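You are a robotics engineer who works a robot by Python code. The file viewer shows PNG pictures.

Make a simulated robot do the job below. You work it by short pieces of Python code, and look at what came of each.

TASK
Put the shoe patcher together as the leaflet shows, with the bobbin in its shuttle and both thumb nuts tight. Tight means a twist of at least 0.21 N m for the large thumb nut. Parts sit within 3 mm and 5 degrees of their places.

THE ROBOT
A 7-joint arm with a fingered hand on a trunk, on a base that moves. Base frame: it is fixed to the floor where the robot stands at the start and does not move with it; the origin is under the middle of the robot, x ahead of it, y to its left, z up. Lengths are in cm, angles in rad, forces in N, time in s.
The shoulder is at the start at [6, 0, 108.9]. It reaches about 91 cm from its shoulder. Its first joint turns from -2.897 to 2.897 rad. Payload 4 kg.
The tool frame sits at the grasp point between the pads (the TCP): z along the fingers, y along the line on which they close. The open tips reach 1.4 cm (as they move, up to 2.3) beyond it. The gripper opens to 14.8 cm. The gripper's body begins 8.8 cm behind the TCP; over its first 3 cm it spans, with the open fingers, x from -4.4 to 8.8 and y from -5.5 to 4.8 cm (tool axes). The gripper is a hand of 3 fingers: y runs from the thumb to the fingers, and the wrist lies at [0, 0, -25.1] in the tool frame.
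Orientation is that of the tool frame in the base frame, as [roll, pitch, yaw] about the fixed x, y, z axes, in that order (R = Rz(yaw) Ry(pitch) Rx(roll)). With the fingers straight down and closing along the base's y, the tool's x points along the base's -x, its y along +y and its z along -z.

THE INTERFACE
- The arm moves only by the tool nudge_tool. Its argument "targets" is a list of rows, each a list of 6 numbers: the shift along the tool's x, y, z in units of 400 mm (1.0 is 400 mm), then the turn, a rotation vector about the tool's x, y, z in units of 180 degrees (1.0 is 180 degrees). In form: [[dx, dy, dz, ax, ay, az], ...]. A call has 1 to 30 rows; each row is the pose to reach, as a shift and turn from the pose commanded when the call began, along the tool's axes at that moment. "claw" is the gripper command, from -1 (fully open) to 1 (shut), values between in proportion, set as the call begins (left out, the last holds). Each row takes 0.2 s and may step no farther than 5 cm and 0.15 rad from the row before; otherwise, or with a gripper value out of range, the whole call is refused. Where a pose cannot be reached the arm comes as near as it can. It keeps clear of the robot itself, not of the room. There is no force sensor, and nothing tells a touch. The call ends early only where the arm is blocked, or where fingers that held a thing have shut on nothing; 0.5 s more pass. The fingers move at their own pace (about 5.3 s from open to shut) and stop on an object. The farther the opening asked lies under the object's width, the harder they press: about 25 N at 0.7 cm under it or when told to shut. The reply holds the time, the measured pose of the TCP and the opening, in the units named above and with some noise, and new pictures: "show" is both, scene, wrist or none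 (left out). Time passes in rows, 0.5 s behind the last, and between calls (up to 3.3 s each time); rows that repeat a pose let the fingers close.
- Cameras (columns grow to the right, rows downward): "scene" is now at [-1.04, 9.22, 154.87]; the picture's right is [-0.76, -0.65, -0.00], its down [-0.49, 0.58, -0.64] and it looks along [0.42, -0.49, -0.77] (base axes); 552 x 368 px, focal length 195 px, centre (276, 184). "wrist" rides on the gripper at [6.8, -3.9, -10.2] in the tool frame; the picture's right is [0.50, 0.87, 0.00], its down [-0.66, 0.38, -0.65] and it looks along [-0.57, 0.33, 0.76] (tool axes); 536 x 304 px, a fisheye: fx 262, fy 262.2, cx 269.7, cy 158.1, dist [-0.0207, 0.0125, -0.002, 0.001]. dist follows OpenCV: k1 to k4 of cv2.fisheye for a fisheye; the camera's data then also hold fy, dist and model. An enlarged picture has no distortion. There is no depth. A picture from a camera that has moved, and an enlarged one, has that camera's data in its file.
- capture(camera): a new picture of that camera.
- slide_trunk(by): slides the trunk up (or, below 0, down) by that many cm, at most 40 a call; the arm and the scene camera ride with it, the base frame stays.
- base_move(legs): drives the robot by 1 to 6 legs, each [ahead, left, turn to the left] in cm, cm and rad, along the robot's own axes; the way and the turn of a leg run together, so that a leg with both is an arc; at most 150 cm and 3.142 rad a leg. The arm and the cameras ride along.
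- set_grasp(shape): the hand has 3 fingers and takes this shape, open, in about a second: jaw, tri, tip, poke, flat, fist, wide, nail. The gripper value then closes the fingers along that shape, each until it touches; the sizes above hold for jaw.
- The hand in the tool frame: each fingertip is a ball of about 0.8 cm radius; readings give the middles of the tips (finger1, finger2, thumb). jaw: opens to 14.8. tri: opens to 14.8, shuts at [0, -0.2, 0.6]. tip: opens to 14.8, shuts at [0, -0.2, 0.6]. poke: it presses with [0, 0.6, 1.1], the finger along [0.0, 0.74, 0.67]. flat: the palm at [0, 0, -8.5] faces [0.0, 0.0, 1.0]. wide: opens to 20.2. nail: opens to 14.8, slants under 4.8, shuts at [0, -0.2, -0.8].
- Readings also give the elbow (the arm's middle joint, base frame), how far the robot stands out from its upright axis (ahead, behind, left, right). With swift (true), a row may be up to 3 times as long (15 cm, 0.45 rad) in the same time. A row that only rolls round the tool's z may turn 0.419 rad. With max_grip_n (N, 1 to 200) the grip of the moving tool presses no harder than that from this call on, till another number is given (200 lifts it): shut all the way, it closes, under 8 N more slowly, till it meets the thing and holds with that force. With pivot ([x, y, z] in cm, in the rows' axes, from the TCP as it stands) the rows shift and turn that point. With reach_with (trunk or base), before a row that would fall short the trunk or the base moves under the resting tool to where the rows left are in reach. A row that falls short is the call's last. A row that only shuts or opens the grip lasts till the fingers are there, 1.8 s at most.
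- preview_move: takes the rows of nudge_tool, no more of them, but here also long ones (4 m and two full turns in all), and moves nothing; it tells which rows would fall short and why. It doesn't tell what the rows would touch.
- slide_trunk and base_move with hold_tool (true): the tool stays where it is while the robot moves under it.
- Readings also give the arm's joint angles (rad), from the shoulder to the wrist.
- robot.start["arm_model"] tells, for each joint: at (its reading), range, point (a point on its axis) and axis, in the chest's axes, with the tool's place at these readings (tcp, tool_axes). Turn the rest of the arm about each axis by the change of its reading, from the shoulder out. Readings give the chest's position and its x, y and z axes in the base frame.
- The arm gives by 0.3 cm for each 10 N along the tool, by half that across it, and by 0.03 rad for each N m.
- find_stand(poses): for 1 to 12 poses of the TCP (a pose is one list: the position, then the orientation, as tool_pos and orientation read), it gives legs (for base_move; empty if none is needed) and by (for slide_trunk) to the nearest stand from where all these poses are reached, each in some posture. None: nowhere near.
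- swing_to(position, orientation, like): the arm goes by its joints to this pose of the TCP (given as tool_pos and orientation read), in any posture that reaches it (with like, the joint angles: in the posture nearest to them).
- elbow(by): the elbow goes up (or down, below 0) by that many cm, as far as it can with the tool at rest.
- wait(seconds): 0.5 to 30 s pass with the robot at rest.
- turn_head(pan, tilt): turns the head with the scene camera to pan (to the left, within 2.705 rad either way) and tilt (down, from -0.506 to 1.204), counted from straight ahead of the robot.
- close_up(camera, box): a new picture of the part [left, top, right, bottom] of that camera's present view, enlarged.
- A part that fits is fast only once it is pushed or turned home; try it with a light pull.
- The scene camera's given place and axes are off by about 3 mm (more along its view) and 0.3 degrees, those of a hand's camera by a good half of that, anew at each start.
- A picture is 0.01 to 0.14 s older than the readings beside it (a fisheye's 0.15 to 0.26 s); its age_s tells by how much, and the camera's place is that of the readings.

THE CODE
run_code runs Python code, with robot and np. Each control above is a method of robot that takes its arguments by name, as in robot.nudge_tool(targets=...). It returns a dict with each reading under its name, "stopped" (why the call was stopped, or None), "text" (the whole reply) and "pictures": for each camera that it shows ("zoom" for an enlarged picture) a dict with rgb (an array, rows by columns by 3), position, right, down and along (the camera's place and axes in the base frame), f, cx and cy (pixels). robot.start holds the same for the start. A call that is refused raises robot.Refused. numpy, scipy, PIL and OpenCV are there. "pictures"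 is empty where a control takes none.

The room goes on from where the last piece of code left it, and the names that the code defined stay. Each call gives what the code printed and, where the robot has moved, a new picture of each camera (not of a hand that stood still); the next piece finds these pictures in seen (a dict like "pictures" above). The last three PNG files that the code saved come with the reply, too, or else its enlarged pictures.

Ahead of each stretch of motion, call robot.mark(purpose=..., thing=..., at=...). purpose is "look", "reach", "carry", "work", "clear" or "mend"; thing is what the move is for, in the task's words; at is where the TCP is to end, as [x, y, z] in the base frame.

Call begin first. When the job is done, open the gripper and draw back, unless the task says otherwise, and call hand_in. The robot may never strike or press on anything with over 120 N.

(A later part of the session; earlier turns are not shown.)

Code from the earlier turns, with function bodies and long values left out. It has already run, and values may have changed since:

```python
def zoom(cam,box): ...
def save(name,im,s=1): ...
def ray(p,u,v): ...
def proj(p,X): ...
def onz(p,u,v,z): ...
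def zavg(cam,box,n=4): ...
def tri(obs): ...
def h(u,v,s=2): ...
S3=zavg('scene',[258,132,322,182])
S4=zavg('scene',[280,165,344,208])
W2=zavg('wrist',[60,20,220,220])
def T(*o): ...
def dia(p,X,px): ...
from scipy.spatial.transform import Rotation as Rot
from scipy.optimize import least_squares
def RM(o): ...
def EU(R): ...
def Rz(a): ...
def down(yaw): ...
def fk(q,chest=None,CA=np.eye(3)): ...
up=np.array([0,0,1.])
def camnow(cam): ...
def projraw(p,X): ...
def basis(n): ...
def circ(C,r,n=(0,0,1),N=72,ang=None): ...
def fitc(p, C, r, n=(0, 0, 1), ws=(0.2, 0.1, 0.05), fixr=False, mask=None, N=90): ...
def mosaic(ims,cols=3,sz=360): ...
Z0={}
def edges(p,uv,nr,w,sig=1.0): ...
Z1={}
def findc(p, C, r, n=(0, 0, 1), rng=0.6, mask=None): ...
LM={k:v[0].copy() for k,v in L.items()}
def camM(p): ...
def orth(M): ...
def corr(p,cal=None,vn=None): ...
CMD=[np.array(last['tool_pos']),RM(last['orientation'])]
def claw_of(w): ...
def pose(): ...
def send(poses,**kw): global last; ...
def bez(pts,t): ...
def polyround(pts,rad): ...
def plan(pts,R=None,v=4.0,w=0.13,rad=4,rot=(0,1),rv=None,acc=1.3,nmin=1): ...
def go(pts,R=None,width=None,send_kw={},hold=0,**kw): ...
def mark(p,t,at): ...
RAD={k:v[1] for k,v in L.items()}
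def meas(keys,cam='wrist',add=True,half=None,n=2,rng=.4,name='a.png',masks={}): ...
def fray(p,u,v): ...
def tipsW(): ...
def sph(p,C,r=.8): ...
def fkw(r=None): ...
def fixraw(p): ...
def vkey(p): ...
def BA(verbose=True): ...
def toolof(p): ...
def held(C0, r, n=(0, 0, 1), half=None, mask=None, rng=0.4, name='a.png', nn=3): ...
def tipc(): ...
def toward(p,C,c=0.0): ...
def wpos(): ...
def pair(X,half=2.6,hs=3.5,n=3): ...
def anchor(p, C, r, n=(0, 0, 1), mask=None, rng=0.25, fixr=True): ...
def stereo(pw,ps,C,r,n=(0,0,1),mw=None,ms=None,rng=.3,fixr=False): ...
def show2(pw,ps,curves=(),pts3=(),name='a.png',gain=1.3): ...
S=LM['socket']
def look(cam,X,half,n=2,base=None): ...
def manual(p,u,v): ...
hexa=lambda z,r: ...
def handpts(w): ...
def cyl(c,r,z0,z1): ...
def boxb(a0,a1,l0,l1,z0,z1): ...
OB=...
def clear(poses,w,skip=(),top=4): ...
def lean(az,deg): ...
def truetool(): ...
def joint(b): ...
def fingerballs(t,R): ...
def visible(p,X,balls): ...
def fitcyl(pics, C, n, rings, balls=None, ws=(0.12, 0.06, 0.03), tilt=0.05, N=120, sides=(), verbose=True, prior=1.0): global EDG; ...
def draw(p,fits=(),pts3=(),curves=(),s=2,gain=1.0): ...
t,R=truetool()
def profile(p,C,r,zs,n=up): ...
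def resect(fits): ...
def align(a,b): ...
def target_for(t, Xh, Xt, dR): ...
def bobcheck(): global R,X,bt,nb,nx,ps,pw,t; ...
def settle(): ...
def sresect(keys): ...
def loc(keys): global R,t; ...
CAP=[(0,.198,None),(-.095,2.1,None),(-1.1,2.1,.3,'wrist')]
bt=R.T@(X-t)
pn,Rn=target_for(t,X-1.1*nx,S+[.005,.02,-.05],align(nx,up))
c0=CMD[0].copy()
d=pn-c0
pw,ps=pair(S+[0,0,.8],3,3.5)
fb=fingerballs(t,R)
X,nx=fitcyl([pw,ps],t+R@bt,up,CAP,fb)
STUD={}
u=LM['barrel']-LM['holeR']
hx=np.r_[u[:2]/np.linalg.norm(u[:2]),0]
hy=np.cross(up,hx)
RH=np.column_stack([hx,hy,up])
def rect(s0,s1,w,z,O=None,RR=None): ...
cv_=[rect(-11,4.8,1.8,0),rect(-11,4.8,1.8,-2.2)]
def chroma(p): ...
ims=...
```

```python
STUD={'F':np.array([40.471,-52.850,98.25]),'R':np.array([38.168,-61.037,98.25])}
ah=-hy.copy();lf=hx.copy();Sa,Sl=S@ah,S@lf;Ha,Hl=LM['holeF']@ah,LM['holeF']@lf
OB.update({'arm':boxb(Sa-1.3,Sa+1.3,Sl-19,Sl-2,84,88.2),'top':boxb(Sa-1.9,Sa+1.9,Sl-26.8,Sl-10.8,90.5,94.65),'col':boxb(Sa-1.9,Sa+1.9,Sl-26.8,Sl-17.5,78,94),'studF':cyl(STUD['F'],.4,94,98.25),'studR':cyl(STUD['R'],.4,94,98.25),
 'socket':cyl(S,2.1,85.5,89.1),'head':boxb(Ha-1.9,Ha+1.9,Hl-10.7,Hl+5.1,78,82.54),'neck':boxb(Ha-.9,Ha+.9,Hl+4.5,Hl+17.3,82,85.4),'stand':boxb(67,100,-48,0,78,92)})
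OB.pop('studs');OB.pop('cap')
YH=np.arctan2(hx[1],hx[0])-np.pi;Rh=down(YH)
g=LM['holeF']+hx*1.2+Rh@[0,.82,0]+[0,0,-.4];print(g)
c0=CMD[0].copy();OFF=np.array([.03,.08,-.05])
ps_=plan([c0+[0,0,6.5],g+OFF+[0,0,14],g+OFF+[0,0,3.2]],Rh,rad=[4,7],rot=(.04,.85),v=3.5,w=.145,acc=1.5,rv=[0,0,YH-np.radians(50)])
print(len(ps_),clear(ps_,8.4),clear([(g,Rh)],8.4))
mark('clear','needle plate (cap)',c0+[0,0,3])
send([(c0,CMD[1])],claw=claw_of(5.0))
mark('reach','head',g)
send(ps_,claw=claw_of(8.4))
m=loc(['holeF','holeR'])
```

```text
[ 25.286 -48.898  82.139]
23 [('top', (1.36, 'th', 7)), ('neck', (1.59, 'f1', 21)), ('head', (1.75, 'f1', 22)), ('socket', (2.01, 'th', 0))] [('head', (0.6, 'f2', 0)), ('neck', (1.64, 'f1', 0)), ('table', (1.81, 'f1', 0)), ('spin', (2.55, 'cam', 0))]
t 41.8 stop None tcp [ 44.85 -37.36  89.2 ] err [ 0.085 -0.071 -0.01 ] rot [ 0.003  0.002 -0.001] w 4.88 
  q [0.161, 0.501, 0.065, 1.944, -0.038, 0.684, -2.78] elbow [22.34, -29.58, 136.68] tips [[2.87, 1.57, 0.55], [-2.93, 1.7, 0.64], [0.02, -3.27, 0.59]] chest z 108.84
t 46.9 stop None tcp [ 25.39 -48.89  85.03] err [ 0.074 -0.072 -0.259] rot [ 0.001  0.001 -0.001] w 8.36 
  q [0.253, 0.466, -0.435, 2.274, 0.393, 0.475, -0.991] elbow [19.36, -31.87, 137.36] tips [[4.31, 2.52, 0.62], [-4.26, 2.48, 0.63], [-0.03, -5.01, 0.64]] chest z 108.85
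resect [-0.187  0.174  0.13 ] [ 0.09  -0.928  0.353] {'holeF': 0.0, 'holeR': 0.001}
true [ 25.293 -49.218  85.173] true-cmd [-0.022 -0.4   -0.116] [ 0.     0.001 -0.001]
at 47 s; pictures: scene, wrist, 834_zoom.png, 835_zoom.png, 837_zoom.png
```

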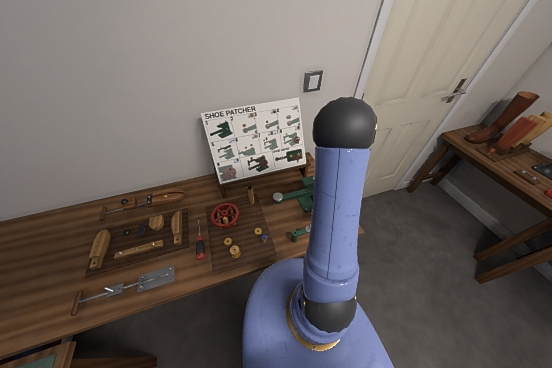

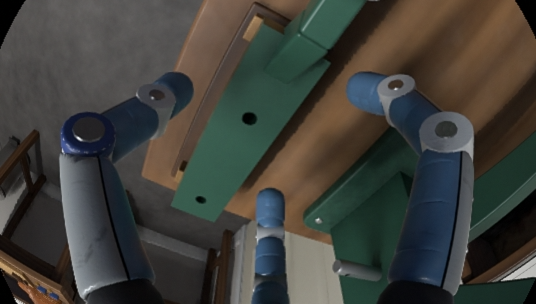

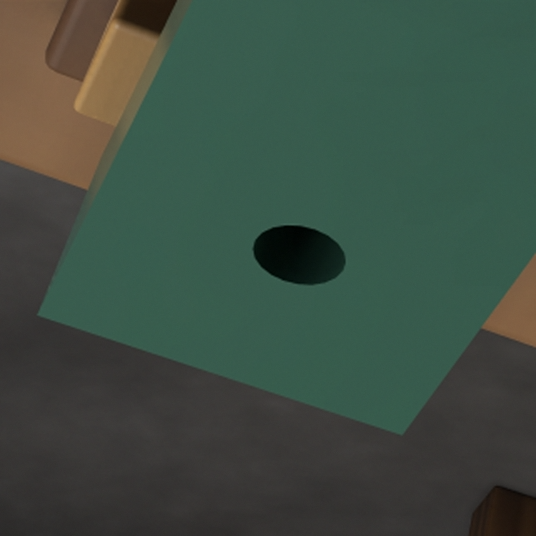

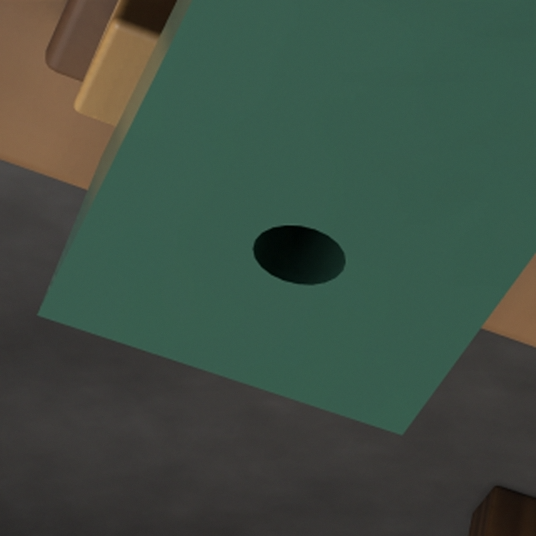

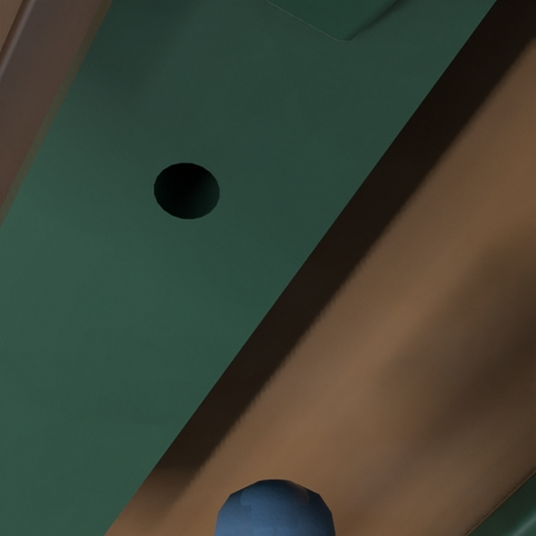

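```python
m=meas(['holeF','holeR'],name=None)
c=S-hx*22.5+hy*6.6;c[2]=87.15
pA=corr(look('wrist',c-hy*1.5,3,4))
pics=[pA,corr(Z1['axle'][1]),corr(Z1['axle'][0]),corr(Z0['axle'][0])];EDG={}
save('a.png',mosaic([draw(p,curves=[circ(c,.45,hy),circ(c-hy*1.1+[0,0,.58],.22)],gain=1.4) for p in pics],2,736))
sc1=np.array([33.75,-62.2,79.4]);sc2=np.array([37.4,-48.8,79.4])
pB=corr(look('wrist',sc1,2,4))
save('b.png',mosaic([draw(p,curves=[circ(sc1,.3),circ(sc2,.3)],gain=1.4) for p in [pB,pics[1],pics[2],corr(S3)]],2,736))
```

```text
holeF wrist d [ 0. -0.  0.] r 0.452 res 0.0013 90 
holeR wrist d [-0.  0. -0.] r 0.452 res 0.0011 90
at 47 s; pictures: a.png, b.png
```

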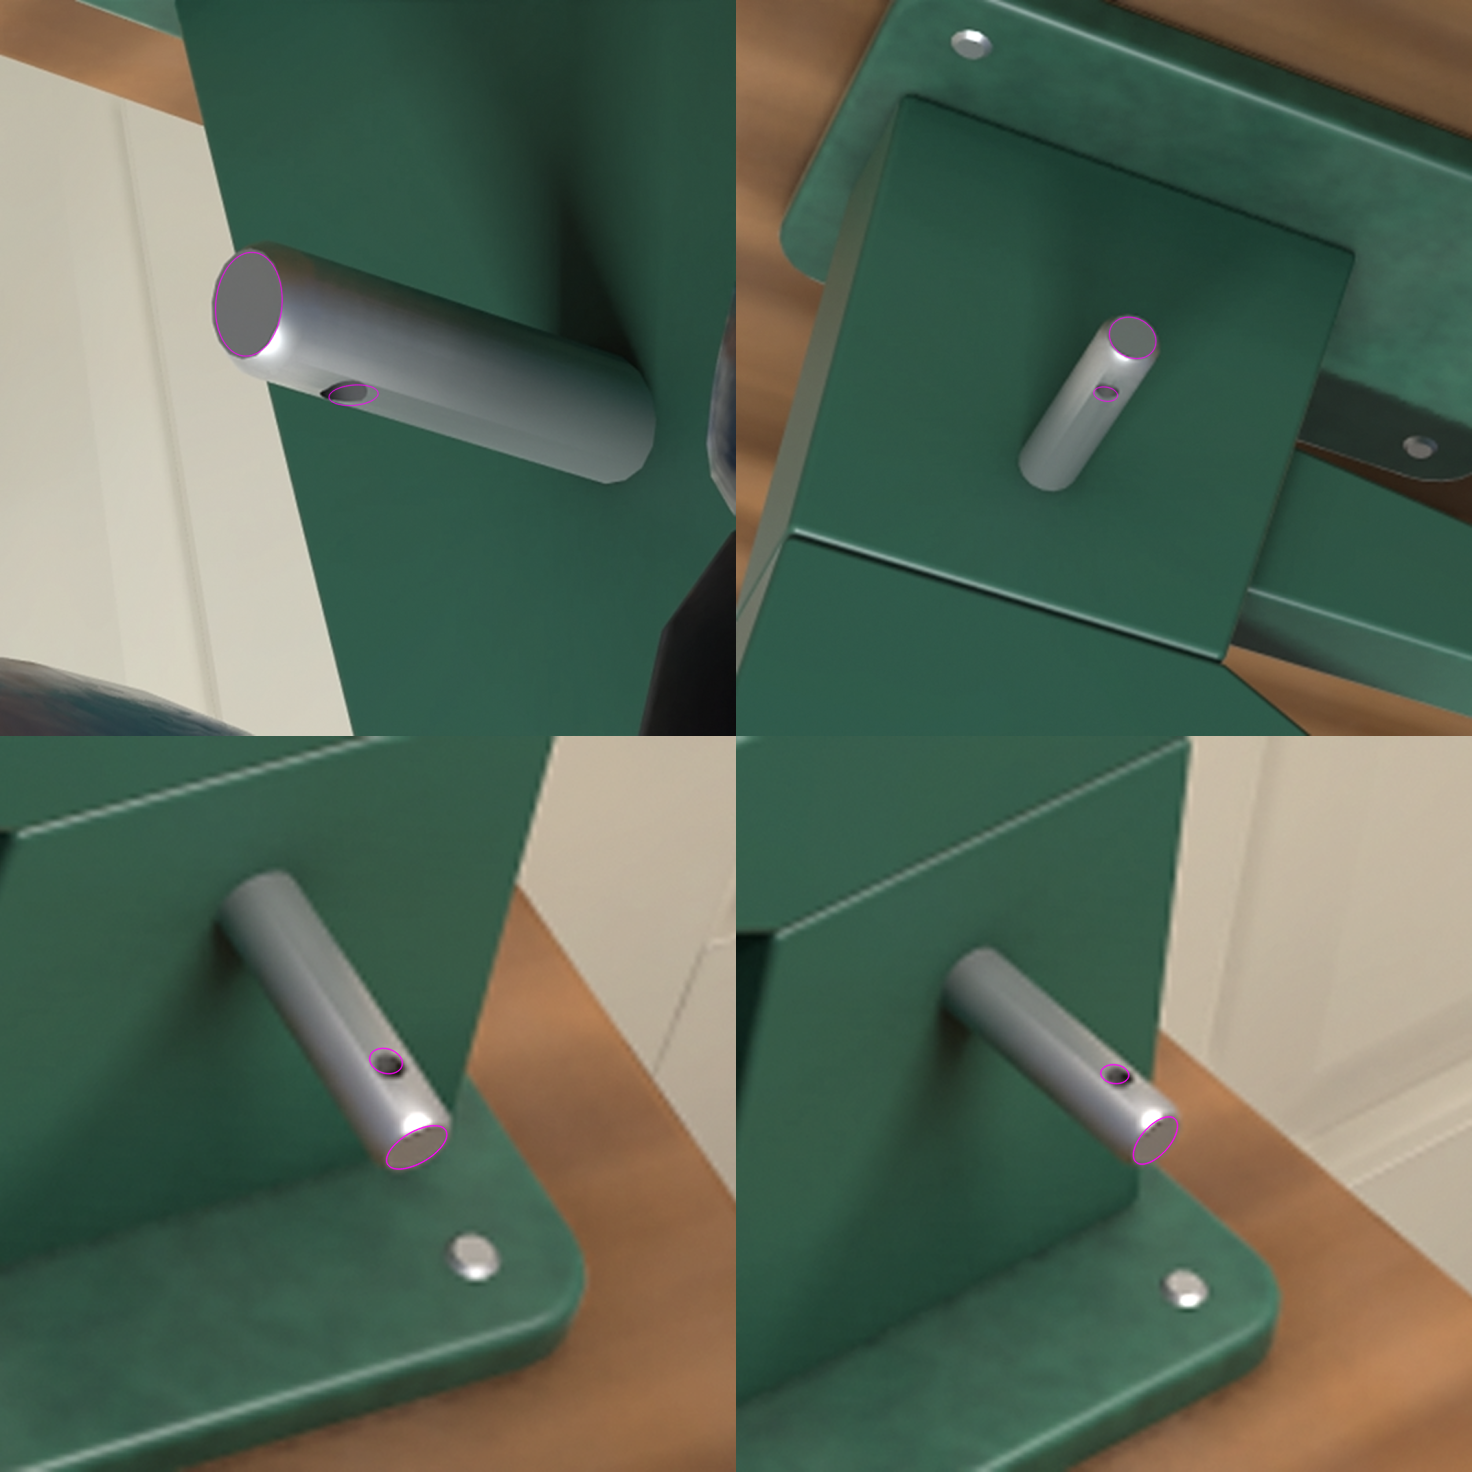

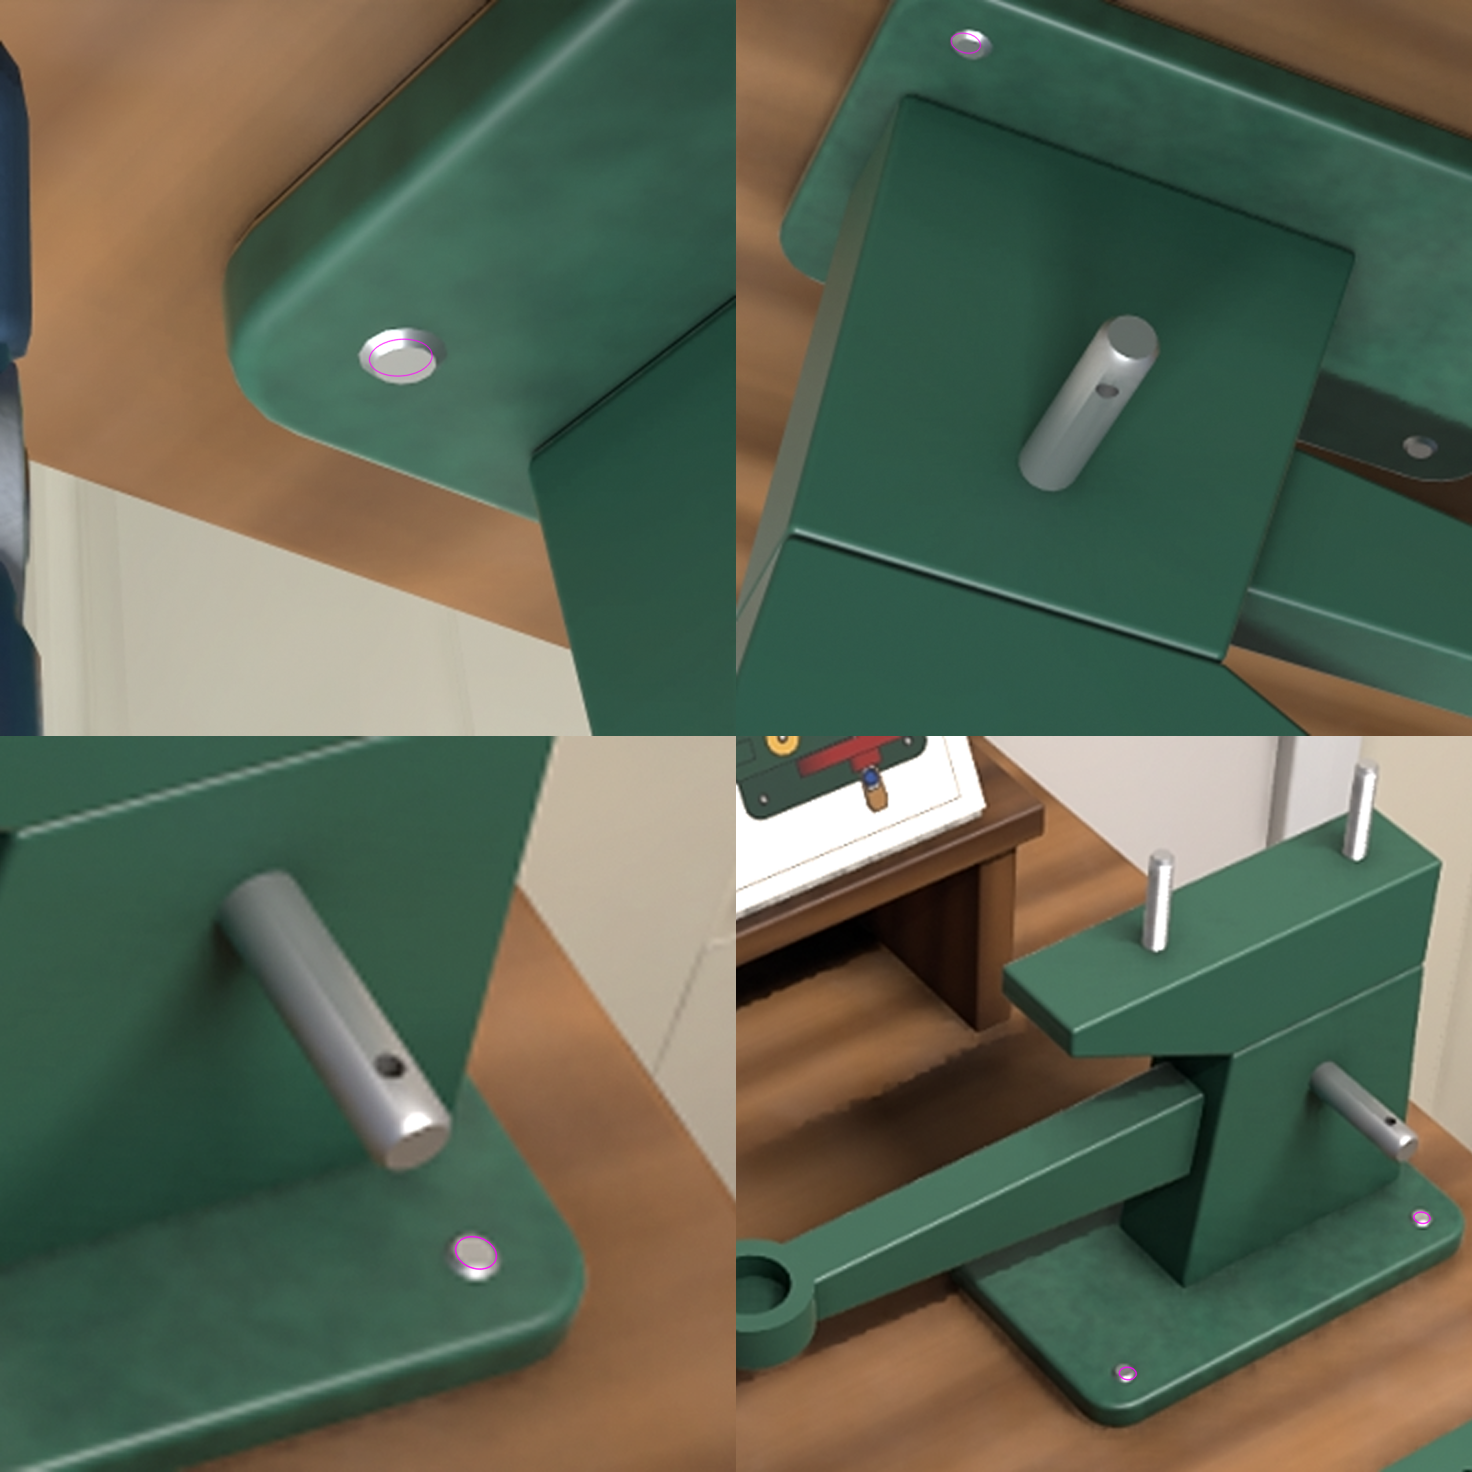

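```python
MODEL={}
MODEL['axle']=dict(n=hy,rings=[(0,.47,lambda U,v:U@v<-.3),(-4.7,.6,.3)],sides=[(-4.5,-1.5,.595)])
pc=[chroma(p) for p in pics]
C,n=fitcyl(pc,c,hy,MODEL['axle']['rings'],sides=MODEL['axle']['sides'],tilt=.02,ws=(.08,.05,.03));print(C-c)
C,n=fitcyl(pc,c,hy,MODEL['axle']['rings'],sides=MODEL['axle']['sides'],tilt=1e-4,ws=(.08,.05,.03));print(C-c)
for p in pc: fitcyl([p],C,hy,MODEL['axle']['rings'],sides=MODEL['axle']['sides'],tilt=1e-4,ws=(.05,.03),prior=.02)
LM['axle']=C;RAD['axle']=.47
C,n=fitcyl(pc,c,hy,MODEL['axle']['rings'],sides=MODEL['axle']['sides'],tilt=1e-4,ws=(.08,.05,.03))
save('a.png',mosaic([draw(p,curves=[circ(C,.47,hy),circ(C-hy*4.7,.6,hy)],gain=1.) for p in pc],2,600))
MODEL['scr1']=dict(n=up,rings=[(0,.3,lambda U,v:U@v<-.6),(-.15,.41,.1)],sides=[])
pc2=[chroma(p) for p in (pB,pics[1],pics[2],pics[3])]
C,n=fitcyl(pc2,sc1+[0,0,.08],up,MODEL['scr1']['rings'],tilt=1e-4,ws=(.08,.05,.03));LM['scr1']=C;RAD['scr1']=.3;print(RH.T@(C-S))
save('b.png',mosaic([draw(p,curves=[circ(C,.3),circ(C-[0,0,.15],.41)],gain=1.) for p in pc2],2,600))
go([CMD[0]+(g-t)+hx*-.06],v=1.8,acc=.8)
send([(CMD[0],CMD[1])]*2,claw=1,max_grip_n=25)
```

```text
fit [ 32.3   -57.244  87.2  ] axis [-0.957  0.29   0.016] n [134, 136, 138, 137] med 1.33 sd [0.002 0.004 0.003 0.001 0.001]
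[-0.055  0.069  0.05 ]
fit [ 32.299 -57.244  87.2  ] axis [-0.957  0.29   0.016] n [133, 136, 138, 137] med 1.32 sd [0.002 0.004 0.003 0.001 0.001]
[-0.055  0.069  0.05 ]
fit [ 32.294 -57.243  87.191] axis [-0.963  0.271 -0.   ] n [114] med 0.43 sd [0.005 0.009 0.005 0.    0.   ]
fit [ 32.848 -57.348  86.756] axis [-0.963  0.27   0.   ] n [136] med 0.65 sd [0.025 0.002 0.017 0.    0.   ]
fit [ 32.847 -58.168  85.977] axis [-0.963  0.271  0.   ] n [138] med 0.25 sd [0.02  0.032 0.043 0.    0.   ]
fit [ 32.912 -58.457  86.008] axis [-0.963  0.271  0.   ] n [138] med 0.36 sd [0.026 0.048 0.049 0.    0.   ]
fit [ 32.299 -57.244  87.2  ] axis [-0.957  0.29   0.016] n [133, 136, 138, 137] med 1.32 sd [0.002 0.004 0.003 0.001 0.001]
fit [ 33.714 -62.076  79.584] axis [ 0. -0.  1.] n [91, 91, 91, 92] med 0.72 sd [0.002 0.002 0.002 0.    0.   ]
[-26.717   4.002  -8.369]
t 48.1 stop None tcp [ 25.26 -48.6   82.24] err [-0.032 -0.045 -0.015] rot [0.    0.001 0.002] w 8.36 
  q [0.316, 0.539, -0.36, 2.285, 0.454, 0.387, -1.044] elbow [20.69, -33.96, 136.05] tips [[4.31, 2.52, 0.62], [-4.26, 2.48, 0.63], [-0.03, -5.01, 0.64]] chest z 108.85
t 50.6 stop None tcp [ 25.29 -48.61  82.25] err [-0.002 -0.055 -0.005] rot [ 0.001  0.001 -0.001] w 4.43 
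  q [0.312, 0.539, -0.361, 2.283, 0.452, 0.391, -1.04] elbow [20.71, -34.02, 135.85] tips [[1.25, 1.57, 0.09], [-1.13, 1.62, 0.0], [0.01, -3.33, 0.56]] chest z 108.85
at 51 s; pictures: scene, wrist, a.png, b.png
```

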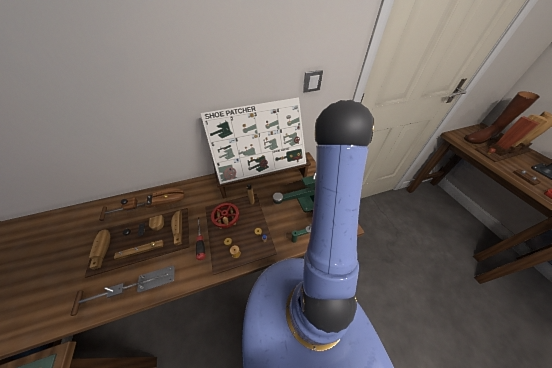

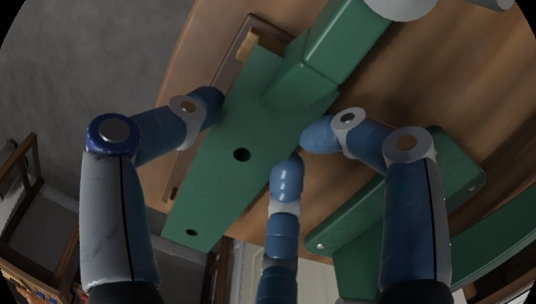

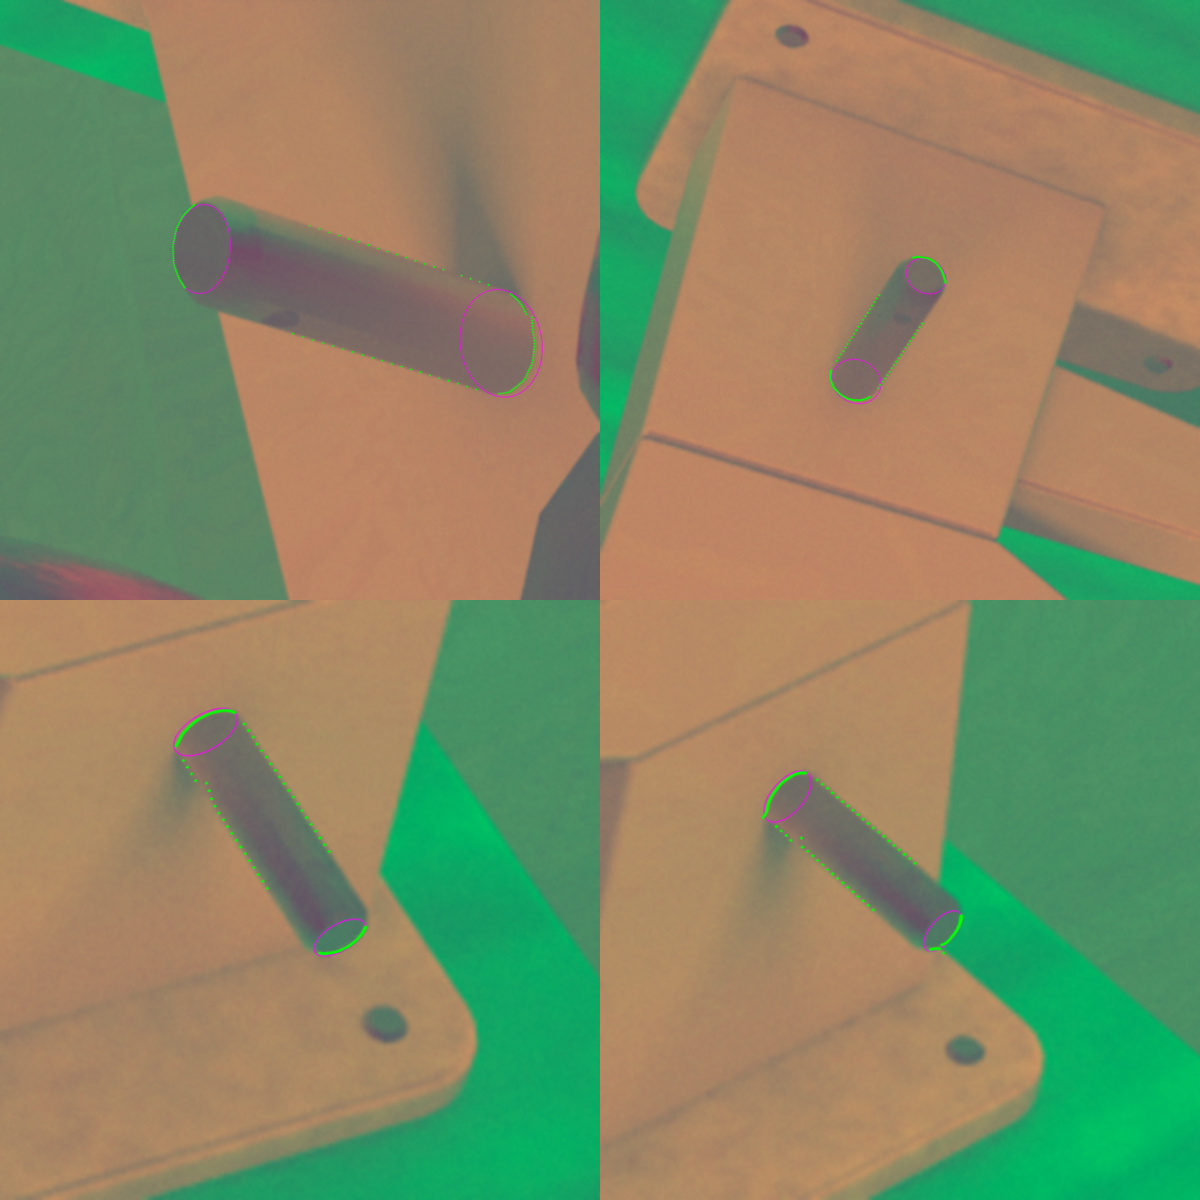

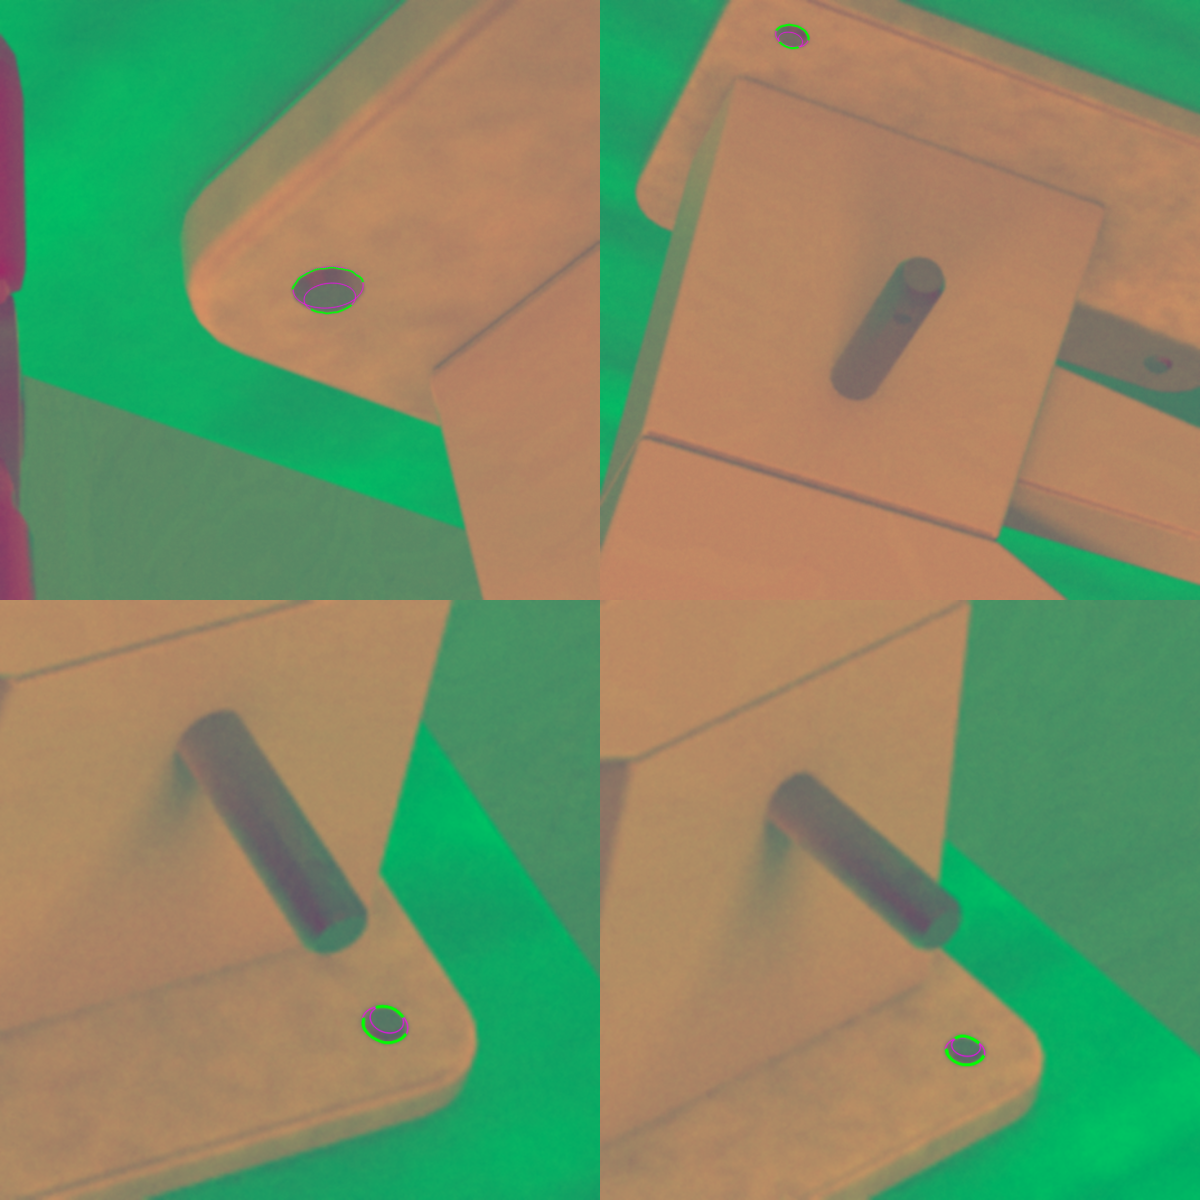

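```python
def cau(r,c): return np.sign(r)*c*np.sqrt(np.log1p((r/c)**2))
def fitbody(pics,O,RB,feats,balls=None,ws=(.12,.06,.03),sp=1.0,sr=.1,verbose=True,N=60):
    # feats: ('c',centre,normal,r,facing,cam) or ('l',a,b,cam) or ('s',a,b,r,cam), body frame
    O=np.array(O,float);x=np.zeros(6);Rx=lambda x:Rot.from_rotvec(x[3:]).as_matrix()@RB
    th=np.linspace(0,2*np.pi,N,endpoint=False)
    for w in ws:
        data=[]
        for p in pics:
            cb=Rx(x).T@(p['position']-O-x[:3]);Ml=[];Tl=[]
            for ft in p.get('feats',feats):
                if isinstance(ft[-1],str) and ft[-1]!=p['cam']: continue
                if ft[0]=='c':
                    c,n,r,fc=np.array(ft[1],float),np.array(ft[2],float),ft[3],ft[4];a,b=basis(n);U=np.outer(np.cos(th),a)+np.outer(np.sin(th),b)
                    v=cb-c;v-=n*(v@n);v/=np.linalg.norm(v);mk=np.ones(N,bool) if fc is None else (fc(U,v) if callable(fc) else U@v>fc)
                    Ml.append((c+r*U)[mk]);Tl.append(np.cross(n,U)[mk])
                else:
                    a,b=np.array(ft[1],float),np.array(ft[2],float);Ln=np.linalg.norm(b-a);n=(b-a)/Ln;K=max(8,int(Ln*6));pts=np.linspace(a,b,K)
                    if ft[0]=='l': Ml.append(pts);Tl.append(np.tile(n,(K,1)))
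                    else:
                        r=ft[3];v=cb-a;v-=n*(v@n);vd=np.linalg.norm(v);v/=vd;cs=r/vd
                        for sg in(1,-1): Ml.append(pts+r*(v*cs+sg*np.cross(n,v)*np.sqrt(1-cs*cs)));Tl.append(np.tile(n,(K,1)))
            if not Ml: continue
            M=np.vstack(Ml);Tm=np.vstack(Tl);X=M@Rx(x).T+O+x[:3];dep=(X-p['position'])@p['along']
            uv=proj(p,X);Hh,Ww=p['rgb'].shape[:2];ok=(dep>1)&(uv[:,0]>0)&(uv[:,0]<Ww)&(uv[:,1]>0)&(uv[:,1]<Hh)
            if balls is not None: ok&=visible(p,X,balls)
            if ok.sum()<3: continue
            M,Tm,X,uv,dep=M[ok],Tm[ok],X[ok],uv[ok],dep[ok]
            sc=p['f']/np.median(dep);sig=round(max(1.0,p['f']/(1170 if p['cam']=='scene' else 1570)*0.8),1)
            tg=proj(p,X+.01*Tm@Rx(x).T)-uv;nr=np.stack([tg[:,1],-tg[:,0]],1);nr/=np.linalg.norm(nr,axis=1)[:,None]
            e,g=edges(p,uv,nr,max(2.5*sig,w*sc),sig);ok=g>.4
            data.append((p,M[ok],e[ok],nr[ok],sc,.008 if p['cam']=='wrist' else .014))
        def fd(y): return np.concatenate([np.sum((proj(p,M@Rx(y).T+O+y[:3])-e)*nr,1)/sc/s for p,M,e,nr,sc,s in data])
        s=least_squares(lambda y:np.r_[cau(fd(y),max(1,w/.03)),y[:3]/sp,y[3:]/sr],x,x_scale=.01);x=s.x
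    if verbose:
        sd=np.sqrt(np.diag(np.linalg.pinv(s.jac.T@s.jac)))
        print('body',O+x[:3],'d',x[:3],'rot',x[3:],'n',[len(d[1]) for d in data],'med',round(float(np.median(abs(fd(x)))),2),'sd',sd)
    global EDG;EDG={id(d[0]):d[2] for d in data}
    return O+x[:3],Rx(x)
Zv=(0,0,1)
HEAD=[('c',(0,0,0),Zv,.451,None),('c',(-8.5,0,0),Zv,.451,None),('l',(-10.5,-1.9,0),(-2,-1.9,0),'wrist'),('l',(-10.7,-1.7,0),(-10.7,1.7,0),'wrist'),('c',(10.005,0,2.6),Zv,1.403,None),('c',(16.01,0,2.8),Zv,.425,None)]
far=lambda c:(lambda U,v:U@v<c)
# frame features in the frame (S, RH)
AX=np.array([-22.5,6.6,-.8])
def axf(AX): return [('c',AX,(0,1,0),.47,far(-.3)),('c',AX-[0,4.6,0],(0,1,0),.6,.3),('s',AX-[0,4.4,0],AX-[0,1.5,0],.595)]
def scf(c): c=np.array(c,float);return [('c',c,Zv,.3,far(-.6)),('c',c-[0,0,.15],Zv,.41,.1)]
O_,R_=fitbody(pc,S,RH,axf(AX),sr=1e-5,ws=(.08,.05,.03));AX=AX+RH.T@(O_-S);print(AX);LM['axle']=S+RH@AX
SC1=RH.T@(LM['scr1']-S)
settle();t,R=truetool();t=t+(g-t)*.5
def headpics(O,RB,ss=(0,-8.5)): return [corr(look('wrist',O+RB@[s,0,2.6*(s>5)],2.8,3)) for s in ss]
SC2=SC1+[14,0,0]
fp=[chroma(corr(look('wrist',S+RH@c,1.5,3))) for c in(SC1,SC2)]
hp=headpics(LM['holeF'],RH);fb=fingerballs(t,R)
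O1,R1=fitbody(hp,LM['holeF'],RH,HEAD,fb,ws=(.3,.2,.1,.05,.03))
O2,R2=fitbody(fp[:1],S,RH,scf(SC1),sr=1e-5,sp=.05,ws=(.3,.2,.1,.05,.03))
O2,R2=fitbody(fp[1:],S,RH,scf(SC2),sr=1e-5,sp=.05,ws=(.3,.2,.1,.05,.03))
save('a.png',mosaic([draw(p,curves=[rect(-10.7,5.1,1.9,0,O1,R1),circ(O1,.45),circ(O1+R1@[-8.5,0,0],.45)],gain=1.4) for p in hp]+[draw(p) for p in fp],2,600))
t,R=truetool();print('head in tool',R.T@(O1-t),Rot.from_matrix(R1@RH.T).as_rotvec()@RH)
```

```text
body [ 44.783 -37.446  87.953] d [-0.012 -0.009 -0.001] rot [-0. -0.  0.] n [81, 82, 84, 82] med 0.54 sd [0.002 0.001 0.001 0.    0.    0.   ]
[-22.512   6.609  -0.801]
body [ 24.045 -49.441  82.779] d [-0.127  0.39   0.24 ] rot [-0.011 -0.08   0.001] n [73, 88] med 0.54 sd [0.003 0.019 0.022 0.002 0.003 0.   ]
body [ 44.836 -37.416  87.856] d [ 0.041  0.021 -0.097] rot [ 0. -0.  0.] n [46] med 0.82 sd [0.018 0.037 0.023 0.    0.    0.   ]
body [ 44.699 -37.406  87.861] d [-0.096  0.031 -0.092] rot [ 0. -0. -0.] n [42] med 1.25 sd [0.031 0.017 0.03  0.    0.    0.   ]
head in tool [-1.041 -0.977 -0.482] [-0.08  -0.011  0.001]
at 51 s; pictures: a.png
```

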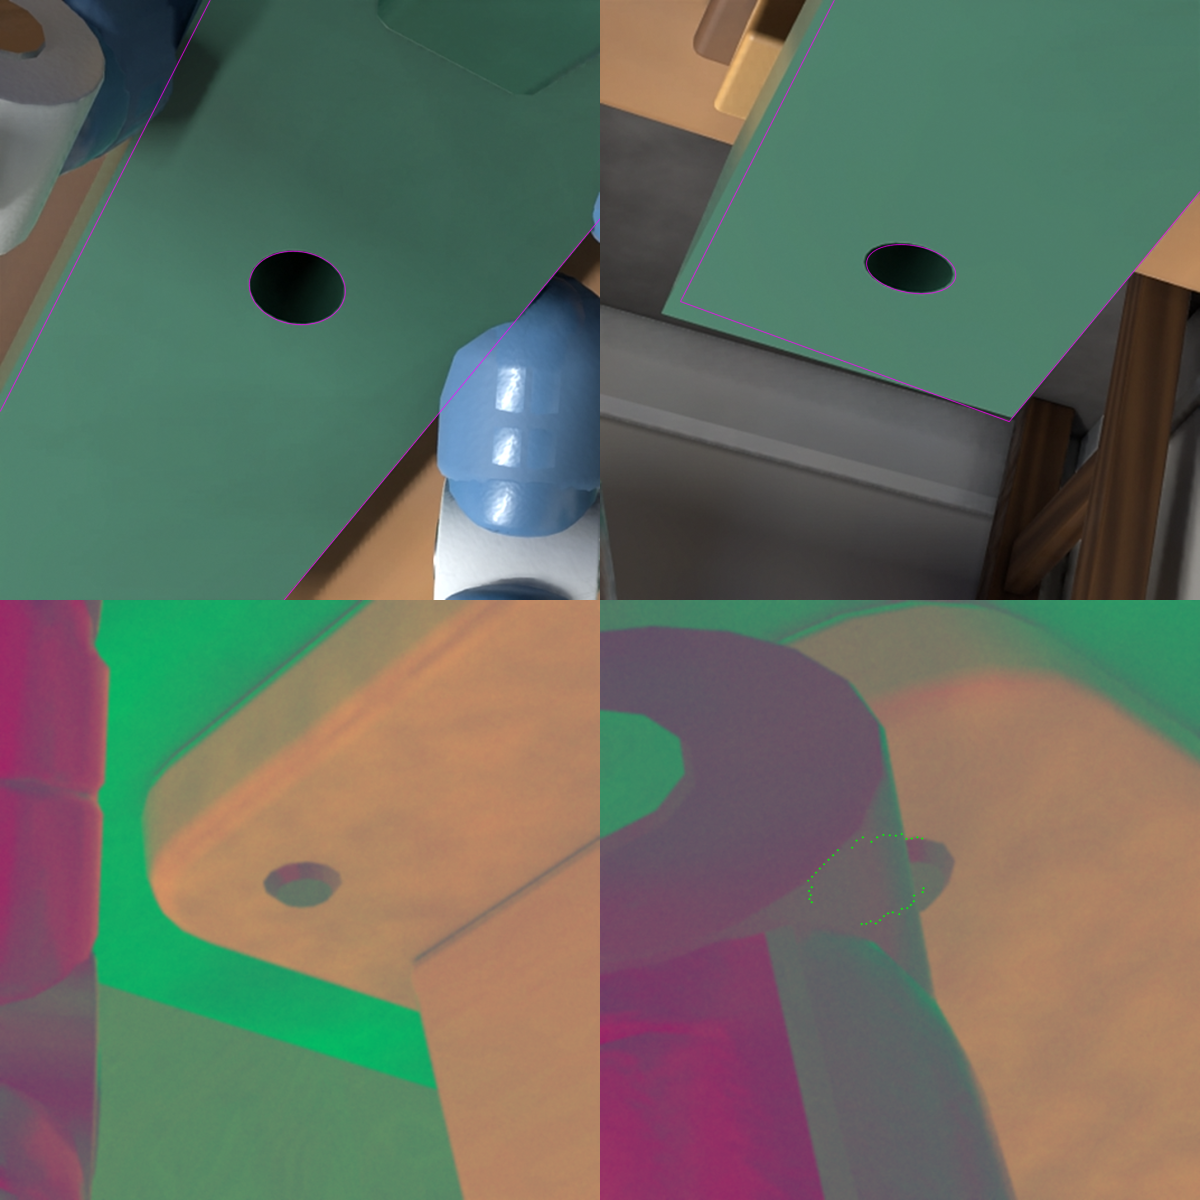

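```python
HEAD=[('c',(0,0,0),Zv,.451,None),('c',(-8.5,0,0),Zv,.451,None),('l',(-10.5,-2,0),(4.8,-2,0),'wrist'),('l',(-10.7,-1.8,0),(-10.7,1.8,0),'wrist'),('c',(10.005,0,2.6),Zv,1.403,None),('c',(16.01,0,2.8),Zv,.425,None)]
fitbody([corr(m[k]['p']) for k in m],LM['holeF'],RH,HEAD,ws=(.1,.05,.03))
def headnow(O,RB,ws=(.3,.2,.1,.05,.03),extra=[]):
    global hp
    hp=headpics(O,RB)+extra;O1,R1=fitbody(hp,O,RB,HEAD,fingerballs(t,R),ws=ws)
    print('head in tool',R.T@(O1-t),'roll,pitch,yaw',Rot.from_matrix(R1@RH.T).as_rotvec()@RH)
    save('a.png',mosaic([draw(p,curves=[rect(-10.7,5.1,2,0,O1,R1),circ(O1,.45),circ(O1+R1@[-8.5,0,0],.45)],gain=1.4) for p in hp],2,600))
    return O1,R1
O1,R1=headnow(LM['holeF'],RH);Ot,Rt=R.T@(O1-t),R.T@R1
mark('carry','head',STUD['F']+[0,0,-1.4]-Rh@Ot)
go([CMD[0]+[0,0,1.5]],v=.7,acc=.4)
settle();t,R=truetool();O1,R1=headnow(t+R@Ot,R@Rt)
```

```text
body [ 24.171 -49.822  82.553] d [-0.001  0.009  0.014] rot [ 0.    -0.003  0.   ] n [72, 81] med 0.12 sd [0.002 0.017 0.026 0.003 0.003 0.   ]
body [ 24.051 -49.605  82.581] d [-0.121  0.226  0.042] rot [-0.006 -0.018 -0.005] n [87, 93] med 0.14 sd [0.002 0.017 0.02  0.002 0.003 0.   ]
head in tool [-1.195 -0.924 -0.283] roll,pitch,yaw [-0.019  0.001 -0.005]
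t 51.9 stop None tcp [ 25.32 -48.73  83.69] err [ 0.028 -0.175 -0.065] rot [-0.001 -0.    -0.001] w 4.32 
  q [0.288, 0.497, -0.393, 2.286, 0.422, 0.426, -1.018] elbow [20.27, -32.9, 136.71] tips [[0.89, 1.56, -0.06], [-0.82, 1.63, -0.04], [0.09, -3.45, 0.6]] chest z 108.84
body [ 24.05  -49.361  84.272] d [-0.067  0.339  0.239] rot [ 0.004 -0.043  0.021] n [81, 20] med 1.07 sd [0.003 0.024 0.028 0.003 0.006 0.001]
head in tool [-0.889 -1.083 -0.524] roll,pitch,yaw [-0.062 -0.014  0.016]
at 52 s; pictures: scene, wrist, a.png
```

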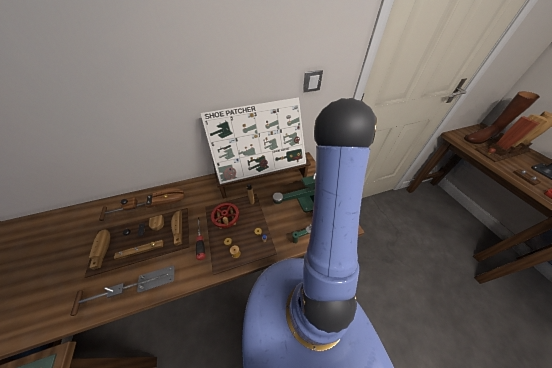

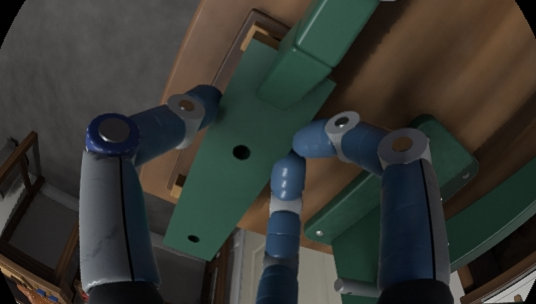

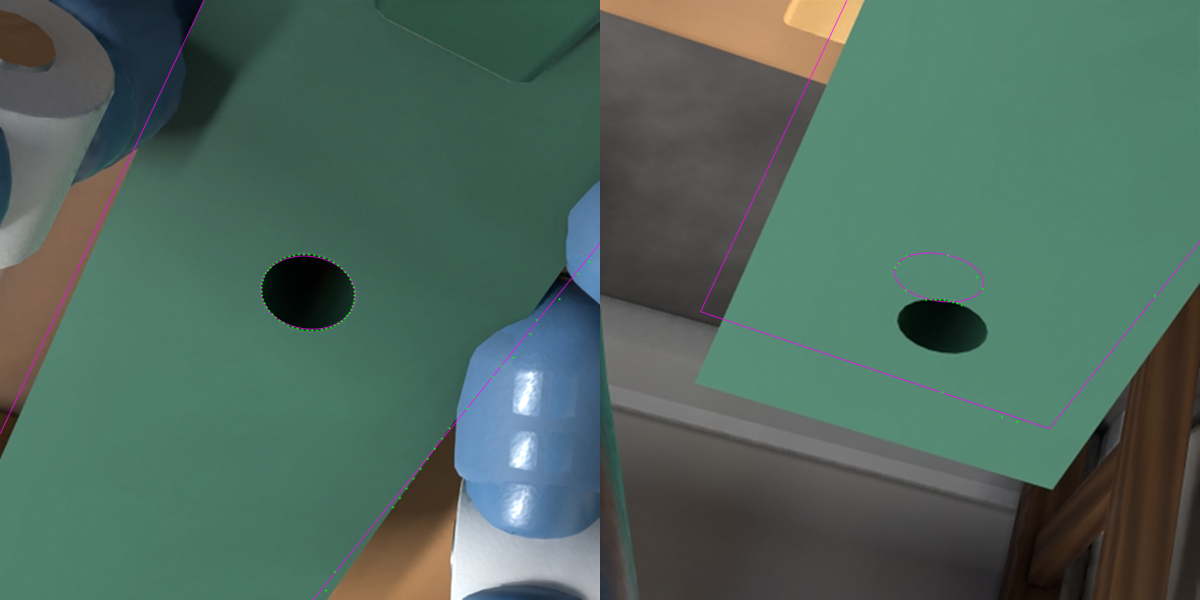

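```python
def headinit(O,RB):
    hp=headpics(O,RB);fs=[findc(p,O+RB@[s,0,0],.451,RB[:,2],rng=1.5) for p,s in zip(hp,(0,-8.5))]
    cam=hp[0]['position'];d=[(f['C']-cam)/np.linalg.norm(f['C']-cam) for f in fs];D=[.451/f['ar'] for f in fs]
    s=least_squares(lambda x:[(x[0]-D[0])/.05,(x[1]-D[1])/.1,(np.linalg.norm(d[0]*x[0]-d[1]*x[1])-8.5)/.005],D).x
    A,B_=cam+d[0]*s[0],cam+d[1]*s[1];return A,align(RB[:,0],(A-B_)/np.linalg.norm(A-B_))@RB
settle();t,R=truetool()
O1,R1=headinit(t+R@Ot,R@Rt);O1,R1=headnow(O1,R1,ws=(.3,.2,.1,.05,.03))
sresect(['nutA','nutB','hub','cap2'])
p=corr(look('scene',O1+R1@[14,0,0],6,3));save('b.png',draw(p,curves=[circ(O1+R1@[16,0,2.8],.425,R1[:,2]),circ(O1+R1@[16,0,-3.7],1.25,R1[:,2])],gain=1.5))
print(robot.capture(camera='wrist')['text'])
```

```text
body [ 24.059 -49.528  84.074] d [ 0.012 -0.199 -0.235] rot [-0.021 -0.023 -0.003] n [83, 88] med 0.14 sd [0.002 0.016 0.019 0.002 0.003 0.   ]
head in tool [-1.045 -1.027 -0.324] roll,pitch,yaw [-0.049  0.059  0.033]
scene shift [-0.023 -0.021 -0.028] res 0.008
taken
at 52 s; pictures: a.png, b.png
```

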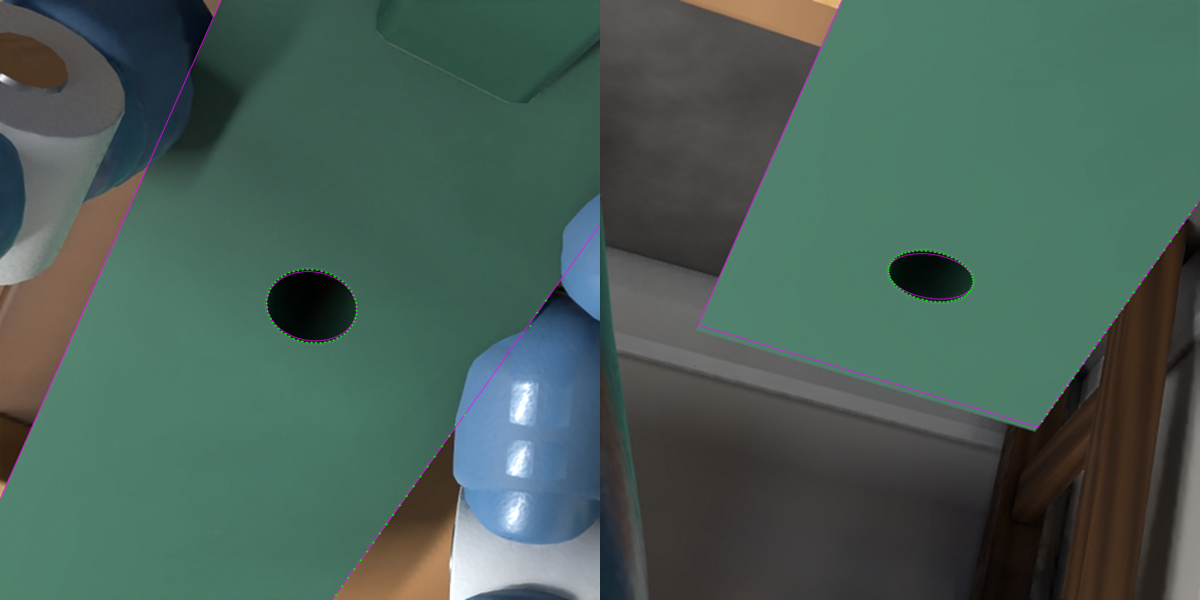

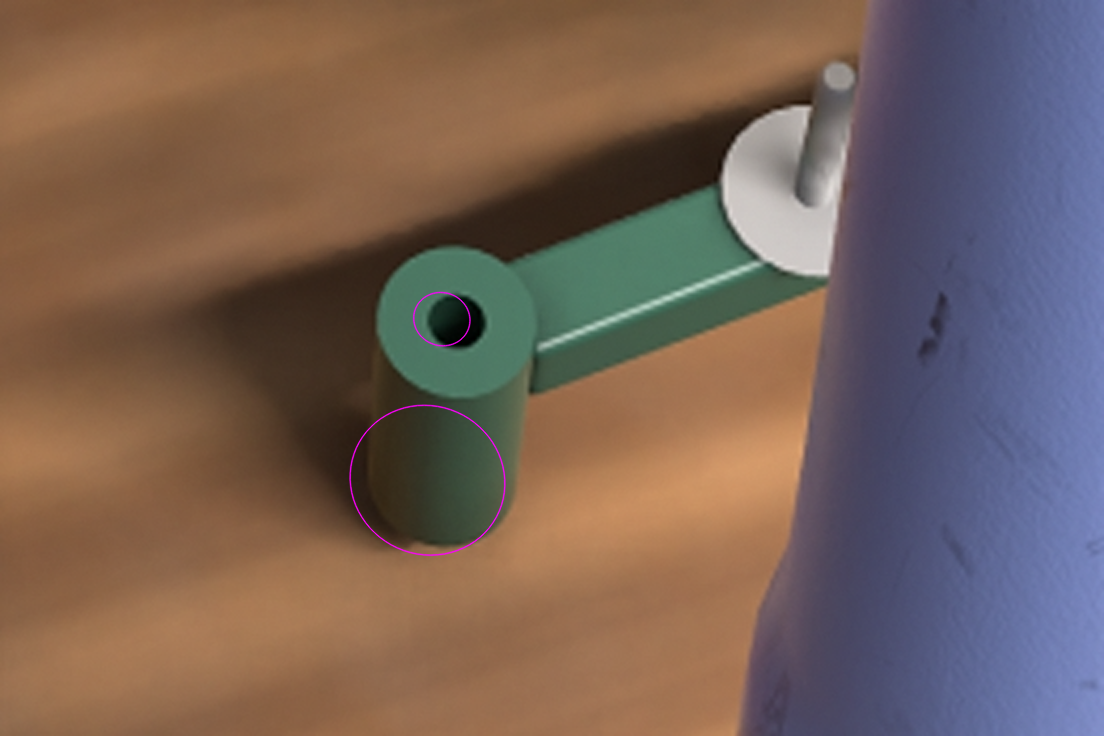

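```python
Ot,Rt=R.T@(O1-t),R.T@R1
pn,Rn=target_for(t,O1,O1+[0,0,3],RH@R1.T)
go([pn],Rn,v=1.3,acc=.6)
settle();t,R=truetool();O1,R1=headinit(t+R@Ot,R@Rt);O1,R1=headnow(O1,R1)
print('slip',R.T@(O1-t)-Ot,Rot.from_matrix(R.T@R1@Rt.T).as_rotvec())
```

```text
t 53.4 stop None tcp [ 25.38 -48.59  86.71] err [ 0.075 -0.016 -0.056] rot [ 0.002 -0.001  0.001] w 4.23 
  q [0.246, 0.456, -0.463, 2.215, 0.353, 0.623, -0.932] elbow [19.21, -31.95, 137.53] tips [[0.89, 1.56, -0.06], [-0.82, 1.47, 0.04], [0.09, -3.45, 0.6]] chest z 108.84
body [ 24.015 -49.417  87.024] d [-0.003 -0.014 -0.023] rot [-0.001  0.004  0.   ] n [81, 93] med 0.17 sd [0.001 0.015 0.02  0.002 0.003 0.   ]
head in tool [-1.059 -1.043 -0.266] roll,pitch,yaw [0.003 0.    0.006]
slip [-0.013 -0.016  0.058] [ 0.004 -0.003 -0.004]
at 53 s; pictures: scene, wrist, a.png
```

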